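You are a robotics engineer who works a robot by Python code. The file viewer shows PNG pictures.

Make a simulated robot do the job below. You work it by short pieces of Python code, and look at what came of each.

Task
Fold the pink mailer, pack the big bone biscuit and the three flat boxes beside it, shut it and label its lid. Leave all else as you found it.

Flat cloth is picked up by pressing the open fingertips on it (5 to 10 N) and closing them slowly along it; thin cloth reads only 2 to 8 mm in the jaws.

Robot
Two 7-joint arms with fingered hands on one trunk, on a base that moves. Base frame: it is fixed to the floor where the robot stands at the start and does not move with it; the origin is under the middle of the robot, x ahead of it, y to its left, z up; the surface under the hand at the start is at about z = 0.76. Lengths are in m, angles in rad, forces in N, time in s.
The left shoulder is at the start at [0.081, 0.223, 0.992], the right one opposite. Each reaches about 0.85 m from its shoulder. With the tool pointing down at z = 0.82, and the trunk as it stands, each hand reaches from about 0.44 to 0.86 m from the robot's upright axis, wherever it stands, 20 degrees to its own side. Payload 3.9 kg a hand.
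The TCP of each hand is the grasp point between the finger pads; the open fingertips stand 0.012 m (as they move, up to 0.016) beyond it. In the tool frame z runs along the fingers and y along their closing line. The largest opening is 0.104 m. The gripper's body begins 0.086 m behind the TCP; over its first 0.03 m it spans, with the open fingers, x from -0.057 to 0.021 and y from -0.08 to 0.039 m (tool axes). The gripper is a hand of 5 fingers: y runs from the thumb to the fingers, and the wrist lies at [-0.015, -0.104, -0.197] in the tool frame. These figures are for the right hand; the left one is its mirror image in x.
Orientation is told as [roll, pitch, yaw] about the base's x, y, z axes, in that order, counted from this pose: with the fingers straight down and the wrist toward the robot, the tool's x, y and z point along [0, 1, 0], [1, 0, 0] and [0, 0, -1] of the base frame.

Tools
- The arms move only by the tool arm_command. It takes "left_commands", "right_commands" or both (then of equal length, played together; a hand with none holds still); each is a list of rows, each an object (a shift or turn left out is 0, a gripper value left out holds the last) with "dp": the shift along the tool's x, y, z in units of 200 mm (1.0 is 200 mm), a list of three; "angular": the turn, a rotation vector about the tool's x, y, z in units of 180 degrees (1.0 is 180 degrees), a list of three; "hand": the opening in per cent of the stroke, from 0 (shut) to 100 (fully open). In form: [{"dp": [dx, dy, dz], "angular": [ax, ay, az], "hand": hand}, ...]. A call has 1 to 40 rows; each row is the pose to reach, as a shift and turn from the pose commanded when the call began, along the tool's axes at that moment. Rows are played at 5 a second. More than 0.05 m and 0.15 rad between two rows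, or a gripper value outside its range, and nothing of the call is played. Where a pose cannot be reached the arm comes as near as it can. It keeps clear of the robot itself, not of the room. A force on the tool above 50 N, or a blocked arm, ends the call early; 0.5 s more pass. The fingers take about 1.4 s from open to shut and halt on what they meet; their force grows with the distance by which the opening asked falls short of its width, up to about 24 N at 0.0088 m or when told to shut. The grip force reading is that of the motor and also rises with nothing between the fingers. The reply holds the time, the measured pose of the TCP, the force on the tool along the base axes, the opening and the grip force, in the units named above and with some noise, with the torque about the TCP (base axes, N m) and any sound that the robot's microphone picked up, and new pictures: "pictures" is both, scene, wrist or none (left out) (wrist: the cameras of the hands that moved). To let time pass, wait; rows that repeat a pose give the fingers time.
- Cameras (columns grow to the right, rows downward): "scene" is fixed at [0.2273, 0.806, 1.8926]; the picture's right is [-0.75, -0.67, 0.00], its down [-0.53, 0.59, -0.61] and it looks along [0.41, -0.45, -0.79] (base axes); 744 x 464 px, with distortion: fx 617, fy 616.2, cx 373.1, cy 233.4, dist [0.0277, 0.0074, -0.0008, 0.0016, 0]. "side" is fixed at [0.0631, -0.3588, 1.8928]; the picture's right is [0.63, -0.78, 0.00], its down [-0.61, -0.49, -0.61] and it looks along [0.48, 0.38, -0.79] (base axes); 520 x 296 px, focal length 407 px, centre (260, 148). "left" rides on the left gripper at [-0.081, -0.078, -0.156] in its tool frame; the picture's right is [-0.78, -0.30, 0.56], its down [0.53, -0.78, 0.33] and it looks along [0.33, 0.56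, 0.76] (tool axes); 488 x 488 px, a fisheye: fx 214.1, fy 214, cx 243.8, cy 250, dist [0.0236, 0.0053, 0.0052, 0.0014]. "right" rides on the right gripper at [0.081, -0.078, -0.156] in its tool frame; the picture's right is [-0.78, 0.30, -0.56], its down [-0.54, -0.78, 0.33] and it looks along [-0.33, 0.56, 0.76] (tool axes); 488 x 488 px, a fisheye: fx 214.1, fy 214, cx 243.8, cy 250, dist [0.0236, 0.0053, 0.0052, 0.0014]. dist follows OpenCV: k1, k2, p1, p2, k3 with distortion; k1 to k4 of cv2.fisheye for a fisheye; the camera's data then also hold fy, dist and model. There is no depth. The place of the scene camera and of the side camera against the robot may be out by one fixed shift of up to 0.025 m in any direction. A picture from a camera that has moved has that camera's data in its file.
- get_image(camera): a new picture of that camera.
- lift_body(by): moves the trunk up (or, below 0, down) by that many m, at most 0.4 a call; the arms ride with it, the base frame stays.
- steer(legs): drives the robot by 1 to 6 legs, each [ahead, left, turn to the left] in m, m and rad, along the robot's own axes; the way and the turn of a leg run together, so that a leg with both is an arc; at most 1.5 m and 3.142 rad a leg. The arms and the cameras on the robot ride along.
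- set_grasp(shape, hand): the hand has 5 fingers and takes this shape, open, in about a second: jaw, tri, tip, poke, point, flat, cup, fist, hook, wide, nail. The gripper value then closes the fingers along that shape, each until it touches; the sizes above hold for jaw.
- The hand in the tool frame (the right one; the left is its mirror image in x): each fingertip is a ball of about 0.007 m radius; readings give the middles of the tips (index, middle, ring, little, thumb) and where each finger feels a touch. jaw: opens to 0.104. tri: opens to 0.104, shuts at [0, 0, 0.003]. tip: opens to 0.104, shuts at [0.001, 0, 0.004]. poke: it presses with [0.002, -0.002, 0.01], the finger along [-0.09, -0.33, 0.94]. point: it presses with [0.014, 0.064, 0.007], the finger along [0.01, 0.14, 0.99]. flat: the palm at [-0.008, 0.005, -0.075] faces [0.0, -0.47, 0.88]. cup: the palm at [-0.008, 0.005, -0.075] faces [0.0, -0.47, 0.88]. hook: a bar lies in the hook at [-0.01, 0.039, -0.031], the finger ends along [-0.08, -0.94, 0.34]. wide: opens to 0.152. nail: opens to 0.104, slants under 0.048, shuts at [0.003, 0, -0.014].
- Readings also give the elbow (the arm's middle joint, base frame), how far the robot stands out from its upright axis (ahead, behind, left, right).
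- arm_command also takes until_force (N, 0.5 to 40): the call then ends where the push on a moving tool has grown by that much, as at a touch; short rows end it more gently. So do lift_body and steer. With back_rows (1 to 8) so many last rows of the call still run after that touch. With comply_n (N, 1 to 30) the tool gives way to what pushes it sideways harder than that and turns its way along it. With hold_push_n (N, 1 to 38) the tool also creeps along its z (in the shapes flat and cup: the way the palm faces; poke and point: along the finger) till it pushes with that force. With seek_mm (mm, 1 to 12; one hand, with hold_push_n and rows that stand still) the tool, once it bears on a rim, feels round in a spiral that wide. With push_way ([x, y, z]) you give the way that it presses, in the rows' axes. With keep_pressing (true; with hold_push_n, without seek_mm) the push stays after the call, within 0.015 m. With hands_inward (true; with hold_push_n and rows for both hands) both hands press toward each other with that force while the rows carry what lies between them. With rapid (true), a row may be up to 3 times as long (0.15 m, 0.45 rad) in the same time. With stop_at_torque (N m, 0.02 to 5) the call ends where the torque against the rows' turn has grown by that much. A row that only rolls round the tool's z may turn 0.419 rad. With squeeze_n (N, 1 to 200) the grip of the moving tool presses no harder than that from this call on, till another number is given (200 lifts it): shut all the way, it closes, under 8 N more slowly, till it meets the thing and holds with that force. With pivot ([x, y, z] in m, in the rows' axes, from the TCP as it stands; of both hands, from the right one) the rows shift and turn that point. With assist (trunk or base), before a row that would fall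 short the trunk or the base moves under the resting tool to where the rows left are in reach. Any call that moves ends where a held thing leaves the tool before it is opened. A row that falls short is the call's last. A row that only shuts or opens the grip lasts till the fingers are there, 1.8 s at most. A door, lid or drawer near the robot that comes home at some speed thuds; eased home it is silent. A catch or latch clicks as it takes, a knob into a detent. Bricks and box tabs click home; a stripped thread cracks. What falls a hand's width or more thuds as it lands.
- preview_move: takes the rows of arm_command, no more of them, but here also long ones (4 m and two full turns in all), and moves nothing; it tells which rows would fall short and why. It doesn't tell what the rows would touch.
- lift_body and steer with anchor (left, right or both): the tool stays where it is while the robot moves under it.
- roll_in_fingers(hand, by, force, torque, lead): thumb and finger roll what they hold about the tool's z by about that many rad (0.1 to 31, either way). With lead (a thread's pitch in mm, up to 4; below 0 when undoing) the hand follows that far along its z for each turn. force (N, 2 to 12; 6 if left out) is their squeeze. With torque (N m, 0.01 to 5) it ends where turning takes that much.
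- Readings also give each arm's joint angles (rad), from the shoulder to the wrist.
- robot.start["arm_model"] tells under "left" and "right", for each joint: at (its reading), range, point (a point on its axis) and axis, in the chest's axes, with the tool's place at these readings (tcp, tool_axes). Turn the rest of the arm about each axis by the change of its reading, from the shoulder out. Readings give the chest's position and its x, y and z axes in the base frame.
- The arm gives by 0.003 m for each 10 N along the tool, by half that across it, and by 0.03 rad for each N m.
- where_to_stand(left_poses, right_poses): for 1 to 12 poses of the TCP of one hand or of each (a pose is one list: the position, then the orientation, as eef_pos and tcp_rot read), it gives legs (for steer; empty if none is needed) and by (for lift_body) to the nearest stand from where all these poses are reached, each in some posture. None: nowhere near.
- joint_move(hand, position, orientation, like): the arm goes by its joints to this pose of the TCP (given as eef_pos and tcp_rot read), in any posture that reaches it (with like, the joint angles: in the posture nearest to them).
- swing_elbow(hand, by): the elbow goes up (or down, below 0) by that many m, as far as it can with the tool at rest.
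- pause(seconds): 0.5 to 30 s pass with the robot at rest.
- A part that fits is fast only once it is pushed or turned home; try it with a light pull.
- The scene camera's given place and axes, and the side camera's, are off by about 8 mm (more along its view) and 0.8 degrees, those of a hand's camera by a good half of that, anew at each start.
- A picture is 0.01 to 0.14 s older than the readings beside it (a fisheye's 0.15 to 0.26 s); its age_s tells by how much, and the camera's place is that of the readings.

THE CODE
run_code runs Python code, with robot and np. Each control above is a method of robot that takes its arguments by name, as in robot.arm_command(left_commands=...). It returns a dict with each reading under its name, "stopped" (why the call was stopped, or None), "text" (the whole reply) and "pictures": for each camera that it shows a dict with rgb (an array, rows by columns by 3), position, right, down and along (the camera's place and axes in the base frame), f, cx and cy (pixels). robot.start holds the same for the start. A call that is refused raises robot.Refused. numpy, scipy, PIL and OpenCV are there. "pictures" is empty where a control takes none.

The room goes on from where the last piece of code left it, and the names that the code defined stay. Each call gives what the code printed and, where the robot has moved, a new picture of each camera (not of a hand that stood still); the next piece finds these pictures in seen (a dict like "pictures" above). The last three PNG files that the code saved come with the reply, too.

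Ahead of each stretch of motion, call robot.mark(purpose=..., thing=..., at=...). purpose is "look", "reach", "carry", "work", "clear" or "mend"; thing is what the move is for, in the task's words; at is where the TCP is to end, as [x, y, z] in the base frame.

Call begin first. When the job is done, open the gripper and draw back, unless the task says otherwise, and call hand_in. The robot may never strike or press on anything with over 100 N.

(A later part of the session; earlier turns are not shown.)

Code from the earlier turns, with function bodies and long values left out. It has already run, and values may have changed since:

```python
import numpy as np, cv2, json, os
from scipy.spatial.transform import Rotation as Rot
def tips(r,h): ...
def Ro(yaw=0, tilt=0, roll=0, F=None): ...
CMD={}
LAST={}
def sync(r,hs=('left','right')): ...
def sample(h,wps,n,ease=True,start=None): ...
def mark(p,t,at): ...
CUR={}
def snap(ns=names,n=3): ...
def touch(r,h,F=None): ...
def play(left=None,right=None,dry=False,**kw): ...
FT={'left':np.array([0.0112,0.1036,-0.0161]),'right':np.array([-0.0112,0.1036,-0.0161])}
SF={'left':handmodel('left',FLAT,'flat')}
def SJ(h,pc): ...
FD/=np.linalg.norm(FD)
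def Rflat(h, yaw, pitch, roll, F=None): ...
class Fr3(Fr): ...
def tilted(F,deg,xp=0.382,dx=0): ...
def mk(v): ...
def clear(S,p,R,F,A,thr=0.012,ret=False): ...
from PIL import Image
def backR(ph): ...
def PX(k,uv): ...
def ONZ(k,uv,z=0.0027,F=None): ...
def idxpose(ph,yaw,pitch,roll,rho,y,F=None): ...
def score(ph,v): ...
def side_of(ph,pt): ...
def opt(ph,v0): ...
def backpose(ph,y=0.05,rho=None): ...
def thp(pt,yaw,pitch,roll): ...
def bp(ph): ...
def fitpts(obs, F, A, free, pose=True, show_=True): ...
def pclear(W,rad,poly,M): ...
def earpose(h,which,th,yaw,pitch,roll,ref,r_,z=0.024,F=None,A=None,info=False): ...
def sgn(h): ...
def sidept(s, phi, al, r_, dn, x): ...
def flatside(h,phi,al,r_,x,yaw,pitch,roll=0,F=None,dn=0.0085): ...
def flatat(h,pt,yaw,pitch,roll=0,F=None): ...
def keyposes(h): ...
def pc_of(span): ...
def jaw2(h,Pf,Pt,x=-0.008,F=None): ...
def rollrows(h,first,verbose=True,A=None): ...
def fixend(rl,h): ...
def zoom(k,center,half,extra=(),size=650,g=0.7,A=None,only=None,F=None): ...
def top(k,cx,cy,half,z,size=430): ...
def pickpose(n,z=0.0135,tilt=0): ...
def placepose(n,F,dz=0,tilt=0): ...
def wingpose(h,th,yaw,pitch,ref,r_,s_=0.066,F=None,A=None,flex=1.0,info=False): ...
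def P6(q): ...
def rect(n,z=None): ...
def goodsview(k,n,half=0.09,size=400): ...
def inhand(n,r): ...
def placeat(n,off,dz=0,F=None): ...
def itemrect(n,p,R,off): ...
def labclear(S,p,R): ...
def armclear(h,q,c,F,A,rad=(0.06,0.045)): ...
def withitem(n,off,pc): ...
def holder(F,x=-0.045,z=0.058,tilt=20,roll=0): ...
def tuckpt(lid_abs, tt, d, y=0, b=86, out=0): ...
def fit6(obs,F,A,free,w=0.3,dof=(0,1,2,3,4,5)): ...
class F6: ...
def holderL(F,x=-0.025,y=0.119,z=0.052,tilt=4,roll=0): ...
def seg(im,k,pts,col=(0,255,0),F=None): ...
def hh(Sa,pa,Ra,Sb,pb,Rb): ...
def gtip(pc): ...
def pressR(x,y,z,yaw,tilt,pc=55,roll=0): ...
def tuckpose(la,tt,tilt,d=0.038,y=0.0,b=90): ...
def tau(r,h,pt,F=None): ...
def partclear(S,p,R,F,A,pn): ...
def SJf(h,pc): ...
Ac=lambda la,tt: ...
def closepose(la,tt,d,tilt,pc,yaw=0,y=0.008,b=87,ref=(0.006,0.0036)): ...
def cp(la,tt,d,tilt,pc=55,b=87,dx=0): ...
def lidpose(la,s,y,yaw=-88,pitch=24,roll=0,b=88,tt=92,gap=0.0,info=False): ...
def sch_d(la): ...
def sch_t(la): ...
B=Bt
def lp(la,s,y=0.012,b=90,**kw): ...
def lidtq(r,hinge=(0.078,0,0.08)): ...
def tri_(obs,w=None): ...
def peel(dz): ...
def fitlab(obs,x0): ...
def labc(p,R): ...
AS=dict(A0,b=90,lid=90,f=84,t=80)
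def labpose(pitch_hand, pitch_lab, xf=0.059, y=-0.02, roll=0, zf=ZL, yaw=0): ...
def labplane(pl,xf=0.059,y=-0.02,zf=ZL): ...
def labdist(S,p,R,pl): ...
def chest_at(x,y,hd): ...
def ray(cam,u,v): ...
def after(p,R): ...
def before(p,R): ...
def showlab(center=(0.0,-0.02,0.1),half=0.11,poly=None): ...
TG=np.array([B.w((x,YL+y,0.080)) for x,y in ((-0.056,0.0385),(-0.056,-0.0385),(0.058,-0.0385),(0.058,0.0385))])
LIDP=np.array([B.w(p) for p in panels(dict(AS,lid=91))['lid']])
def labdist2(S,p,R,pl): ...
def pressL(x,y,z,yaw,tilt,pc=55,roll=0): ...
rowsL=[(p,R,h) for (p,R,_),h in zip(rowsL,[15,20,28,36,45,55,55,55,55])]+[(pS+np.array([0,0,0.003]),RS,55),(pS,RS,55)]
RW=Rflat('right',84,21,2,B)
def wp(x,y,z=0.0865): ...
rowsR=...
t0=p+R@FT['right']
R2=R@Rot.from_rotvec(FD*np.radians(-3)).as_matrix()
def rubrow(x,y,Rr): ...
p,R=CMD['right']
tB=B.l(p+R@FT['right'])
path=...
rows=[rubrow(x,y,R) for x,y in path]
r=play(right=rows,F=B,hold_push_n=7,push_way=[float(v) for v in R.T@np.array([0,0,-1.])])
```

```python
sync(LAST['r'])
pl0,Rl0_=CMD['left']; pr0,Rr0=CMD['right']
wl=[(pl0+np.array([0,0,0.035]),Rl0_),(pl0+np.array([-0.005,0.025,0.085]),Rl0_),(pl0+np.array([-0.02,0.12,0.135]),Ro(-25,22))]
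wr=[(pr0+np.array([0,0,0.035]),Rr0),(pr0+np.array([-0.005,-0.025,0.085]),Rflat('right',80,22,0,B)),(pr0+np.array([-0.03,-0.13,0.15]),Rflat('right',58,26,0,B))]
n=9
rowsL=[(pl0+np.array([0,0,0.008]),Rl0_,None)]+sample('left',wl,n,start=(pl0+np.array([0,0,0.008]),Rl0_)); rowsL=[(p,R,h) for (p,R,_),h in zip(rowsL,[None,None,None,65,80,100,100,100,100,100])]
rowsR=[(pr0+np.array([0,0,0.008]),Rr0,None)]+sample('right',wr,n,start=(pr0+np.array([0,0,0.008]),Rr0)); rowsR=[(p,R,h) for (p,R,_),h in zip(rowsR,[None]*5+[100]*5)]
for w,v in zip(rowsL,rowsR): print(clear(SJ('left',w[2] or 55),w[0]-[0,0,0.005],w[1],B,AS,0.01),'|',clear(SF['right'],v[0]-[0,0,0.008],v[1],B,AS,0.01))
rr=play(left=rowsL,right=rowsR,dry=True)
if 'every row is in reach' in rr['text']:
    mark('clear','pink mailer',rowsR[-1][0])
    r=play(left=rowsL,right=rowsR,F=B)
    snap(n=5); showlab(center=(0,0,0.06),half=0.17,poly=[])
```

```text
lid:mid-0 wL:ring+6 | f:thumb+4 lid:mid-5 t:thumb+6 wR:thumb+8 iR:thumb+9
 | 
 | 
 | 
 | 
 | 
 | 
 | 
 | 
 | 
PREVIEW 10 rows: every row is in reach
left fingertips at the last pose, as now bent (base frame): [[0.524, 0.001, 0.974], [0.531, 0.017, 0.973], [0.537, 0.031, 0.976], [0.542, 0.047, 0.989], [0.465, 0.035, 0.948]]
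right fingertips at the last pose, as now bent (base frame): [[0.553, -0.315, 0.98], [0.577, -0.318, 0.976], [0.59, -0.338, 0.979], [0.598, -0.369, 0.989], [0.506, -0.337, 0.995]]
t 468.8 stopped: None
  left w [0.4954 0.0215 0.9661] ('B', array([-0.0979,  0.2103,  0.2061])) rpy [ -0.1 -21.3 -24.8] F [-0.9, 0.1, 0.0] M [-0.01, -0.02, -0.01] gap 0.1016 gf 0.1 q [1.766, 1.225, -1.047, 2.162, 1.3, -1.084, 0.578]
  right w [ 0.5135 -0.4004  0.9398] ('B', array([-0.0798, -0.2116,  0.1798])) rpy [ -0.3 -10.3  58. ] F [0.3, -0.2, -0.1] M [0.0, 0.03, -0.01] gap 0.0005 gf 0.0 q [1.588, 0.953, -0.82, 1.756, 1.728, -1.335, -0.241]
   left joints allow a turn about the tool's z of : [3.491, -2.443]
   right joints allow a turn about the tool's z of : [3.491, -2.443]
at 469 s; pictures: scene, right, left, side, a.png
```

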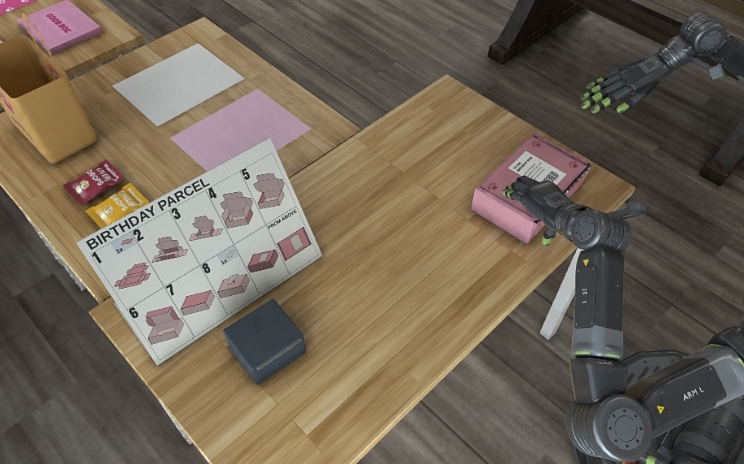

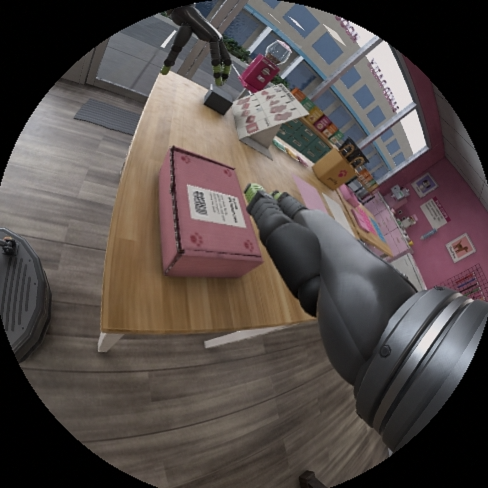

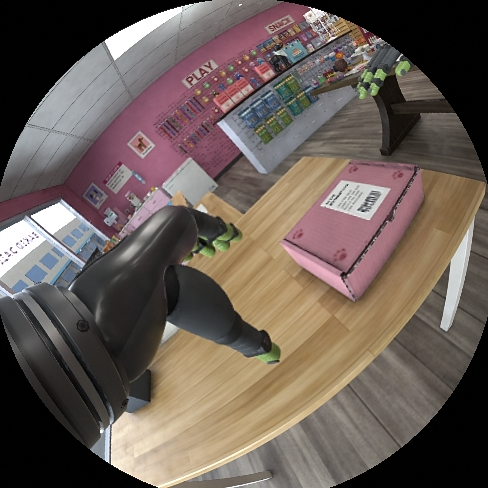

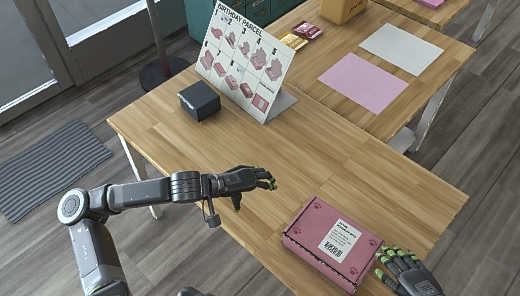

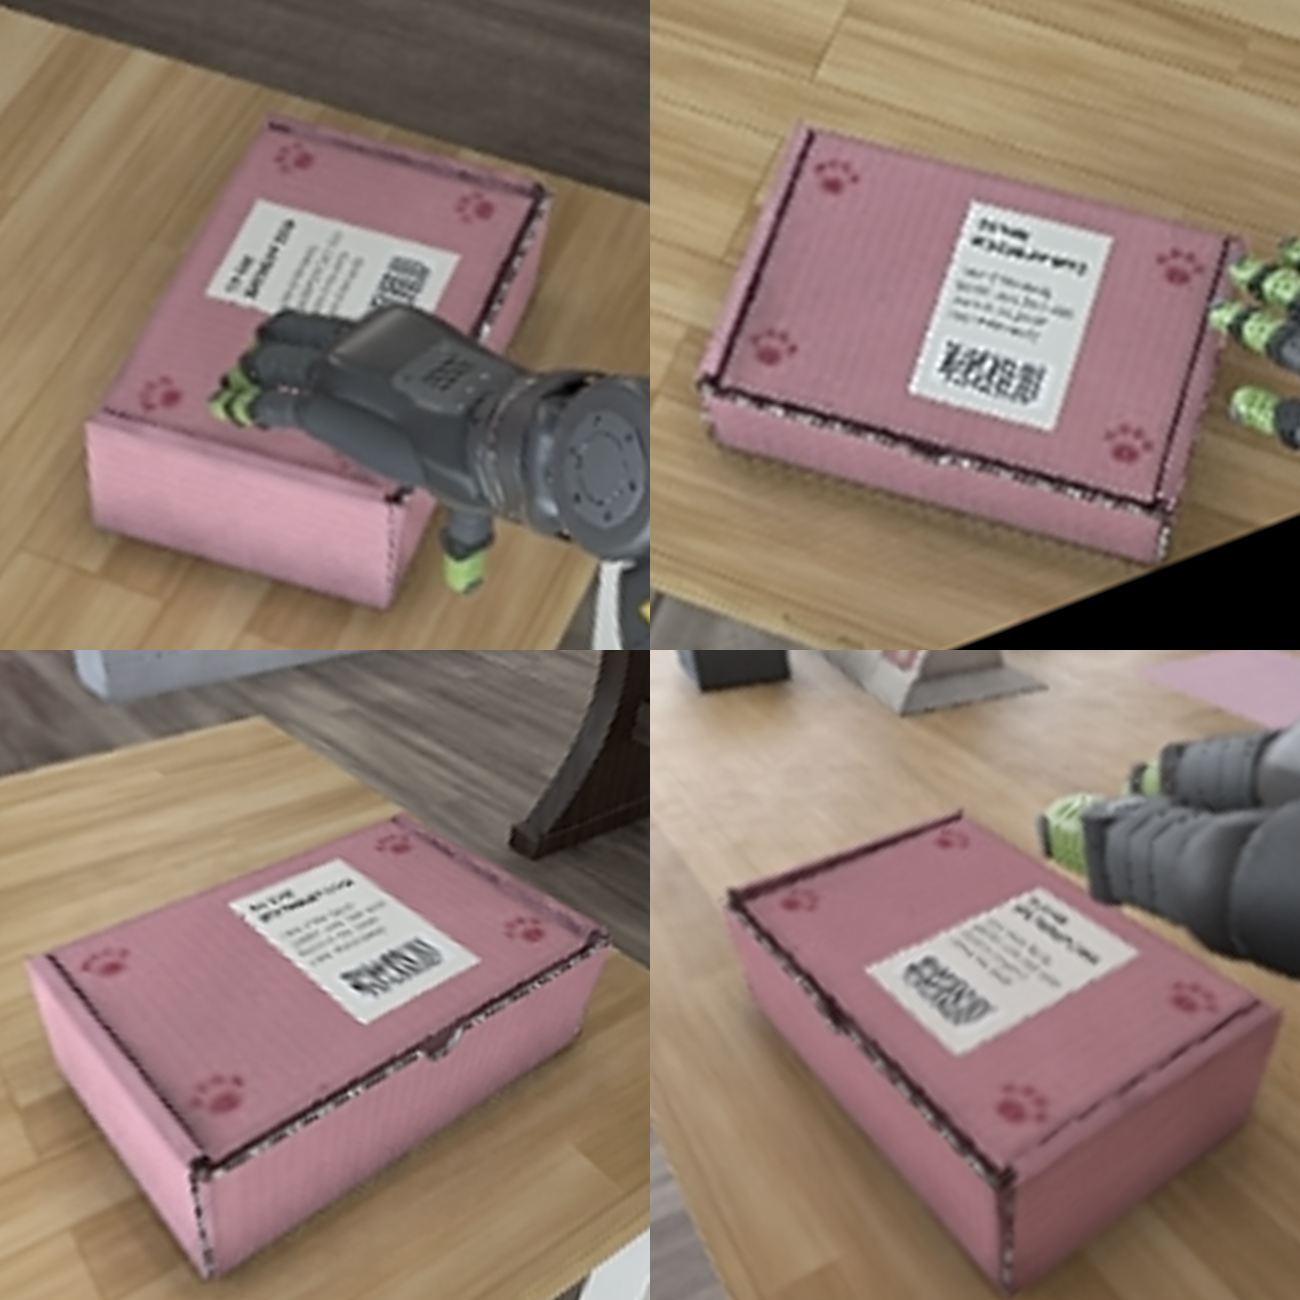

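```python
before_=CUR['left']['rgb'].copy()
r=robot.pause(seconds=5); LAST['r']=r
snap(n=5); showlab(center=(0,0,0.06),half=0.17,poly=[(TG,(255,255,0)),(LIDP,(0,255,255))])
s0=robot.start['pictures']
def u8(a): return np.clip(a,0,255).astype(np.uint8)
top_=np.hstack([u8(s0['scene']['rgb']),u8(CUR['scene']['rgb'])])
bot=np.hstack([cv2.resize(u8(s0['side']['rgb']),(744,424)),cv2.resize(u8(CUR['side']['rgb']),(744,424))])
Image.fromarray(np.vstack([top_,bot])).save('b.png')
```

```text
at 474 s; pictures: scene, side, a.png, b.png
```

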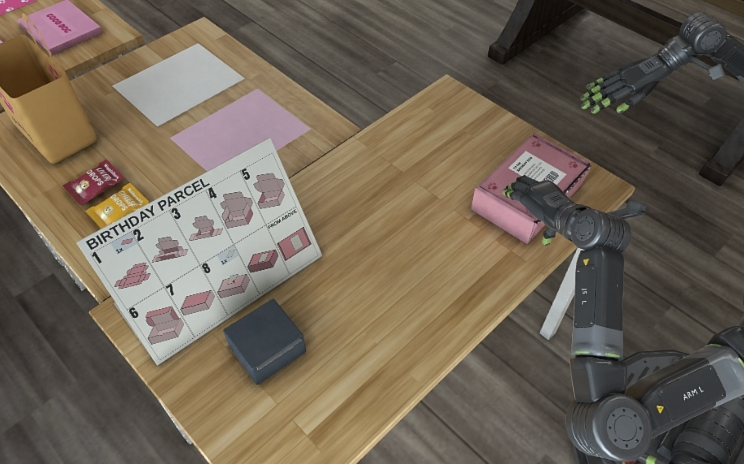

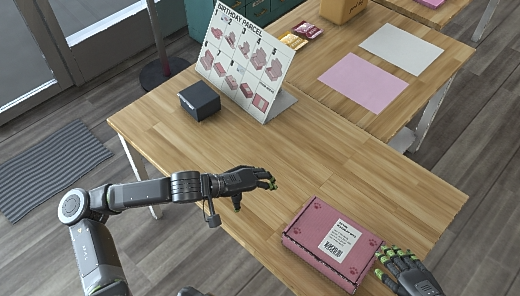

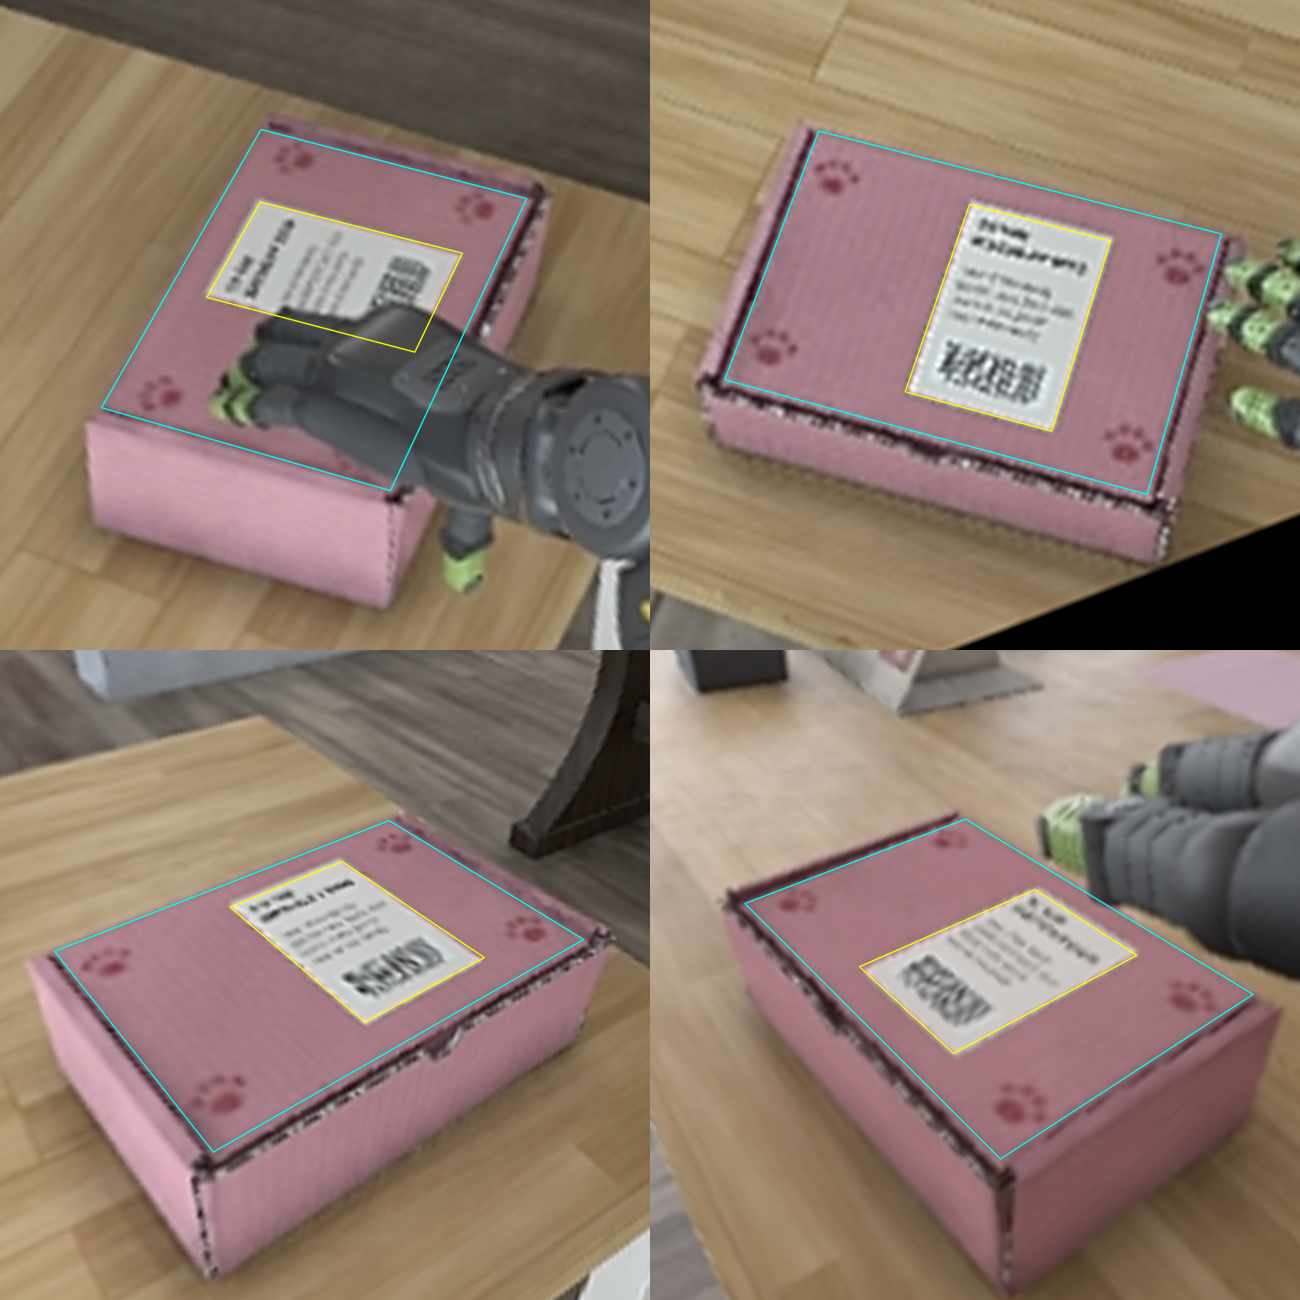

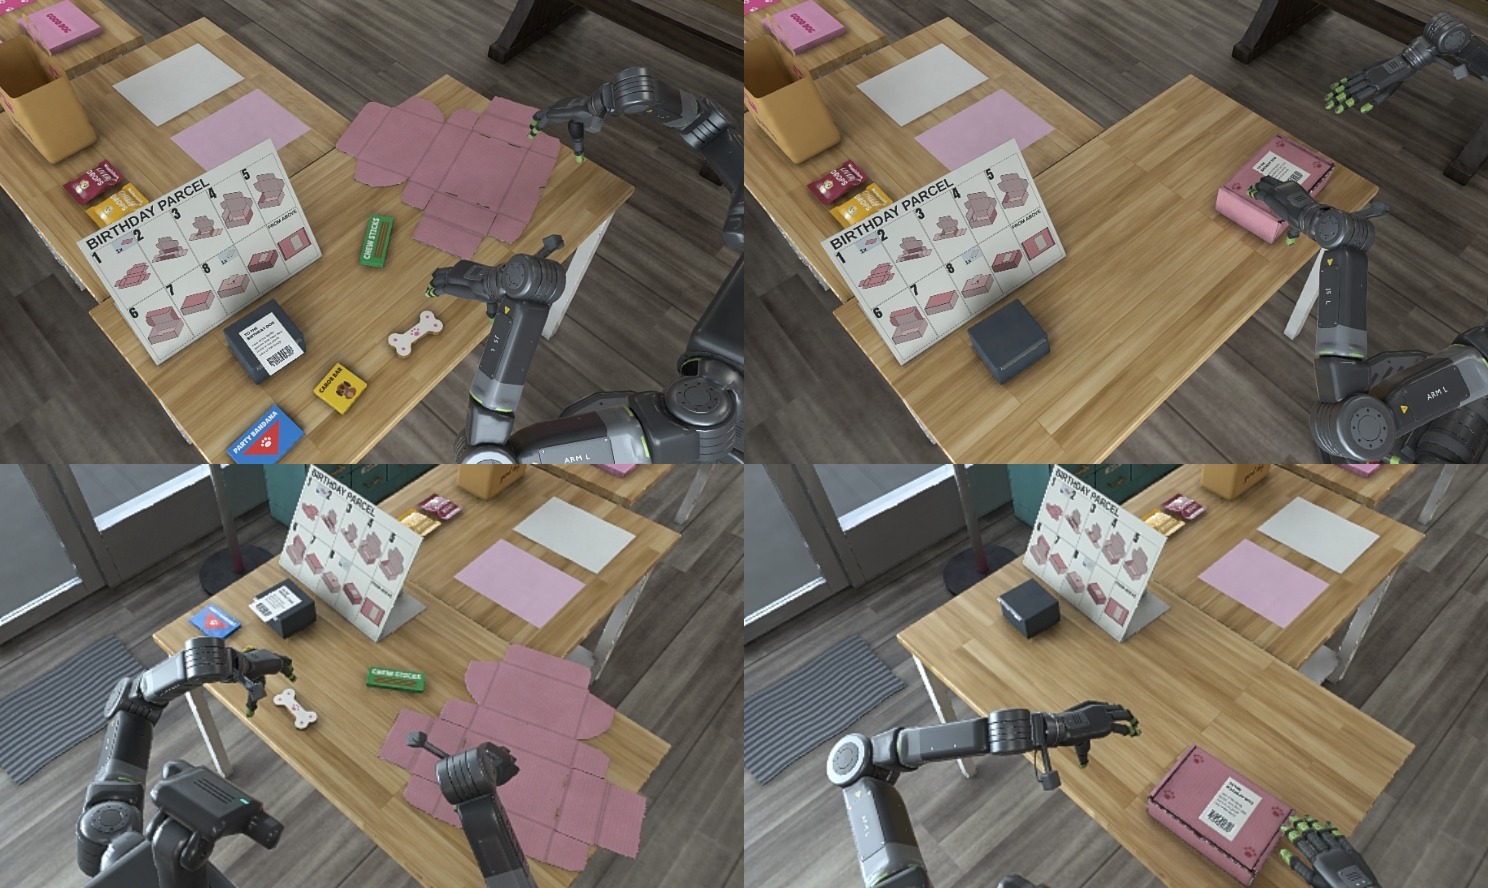

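Request:
hand_in()

```text
Handed in.
```

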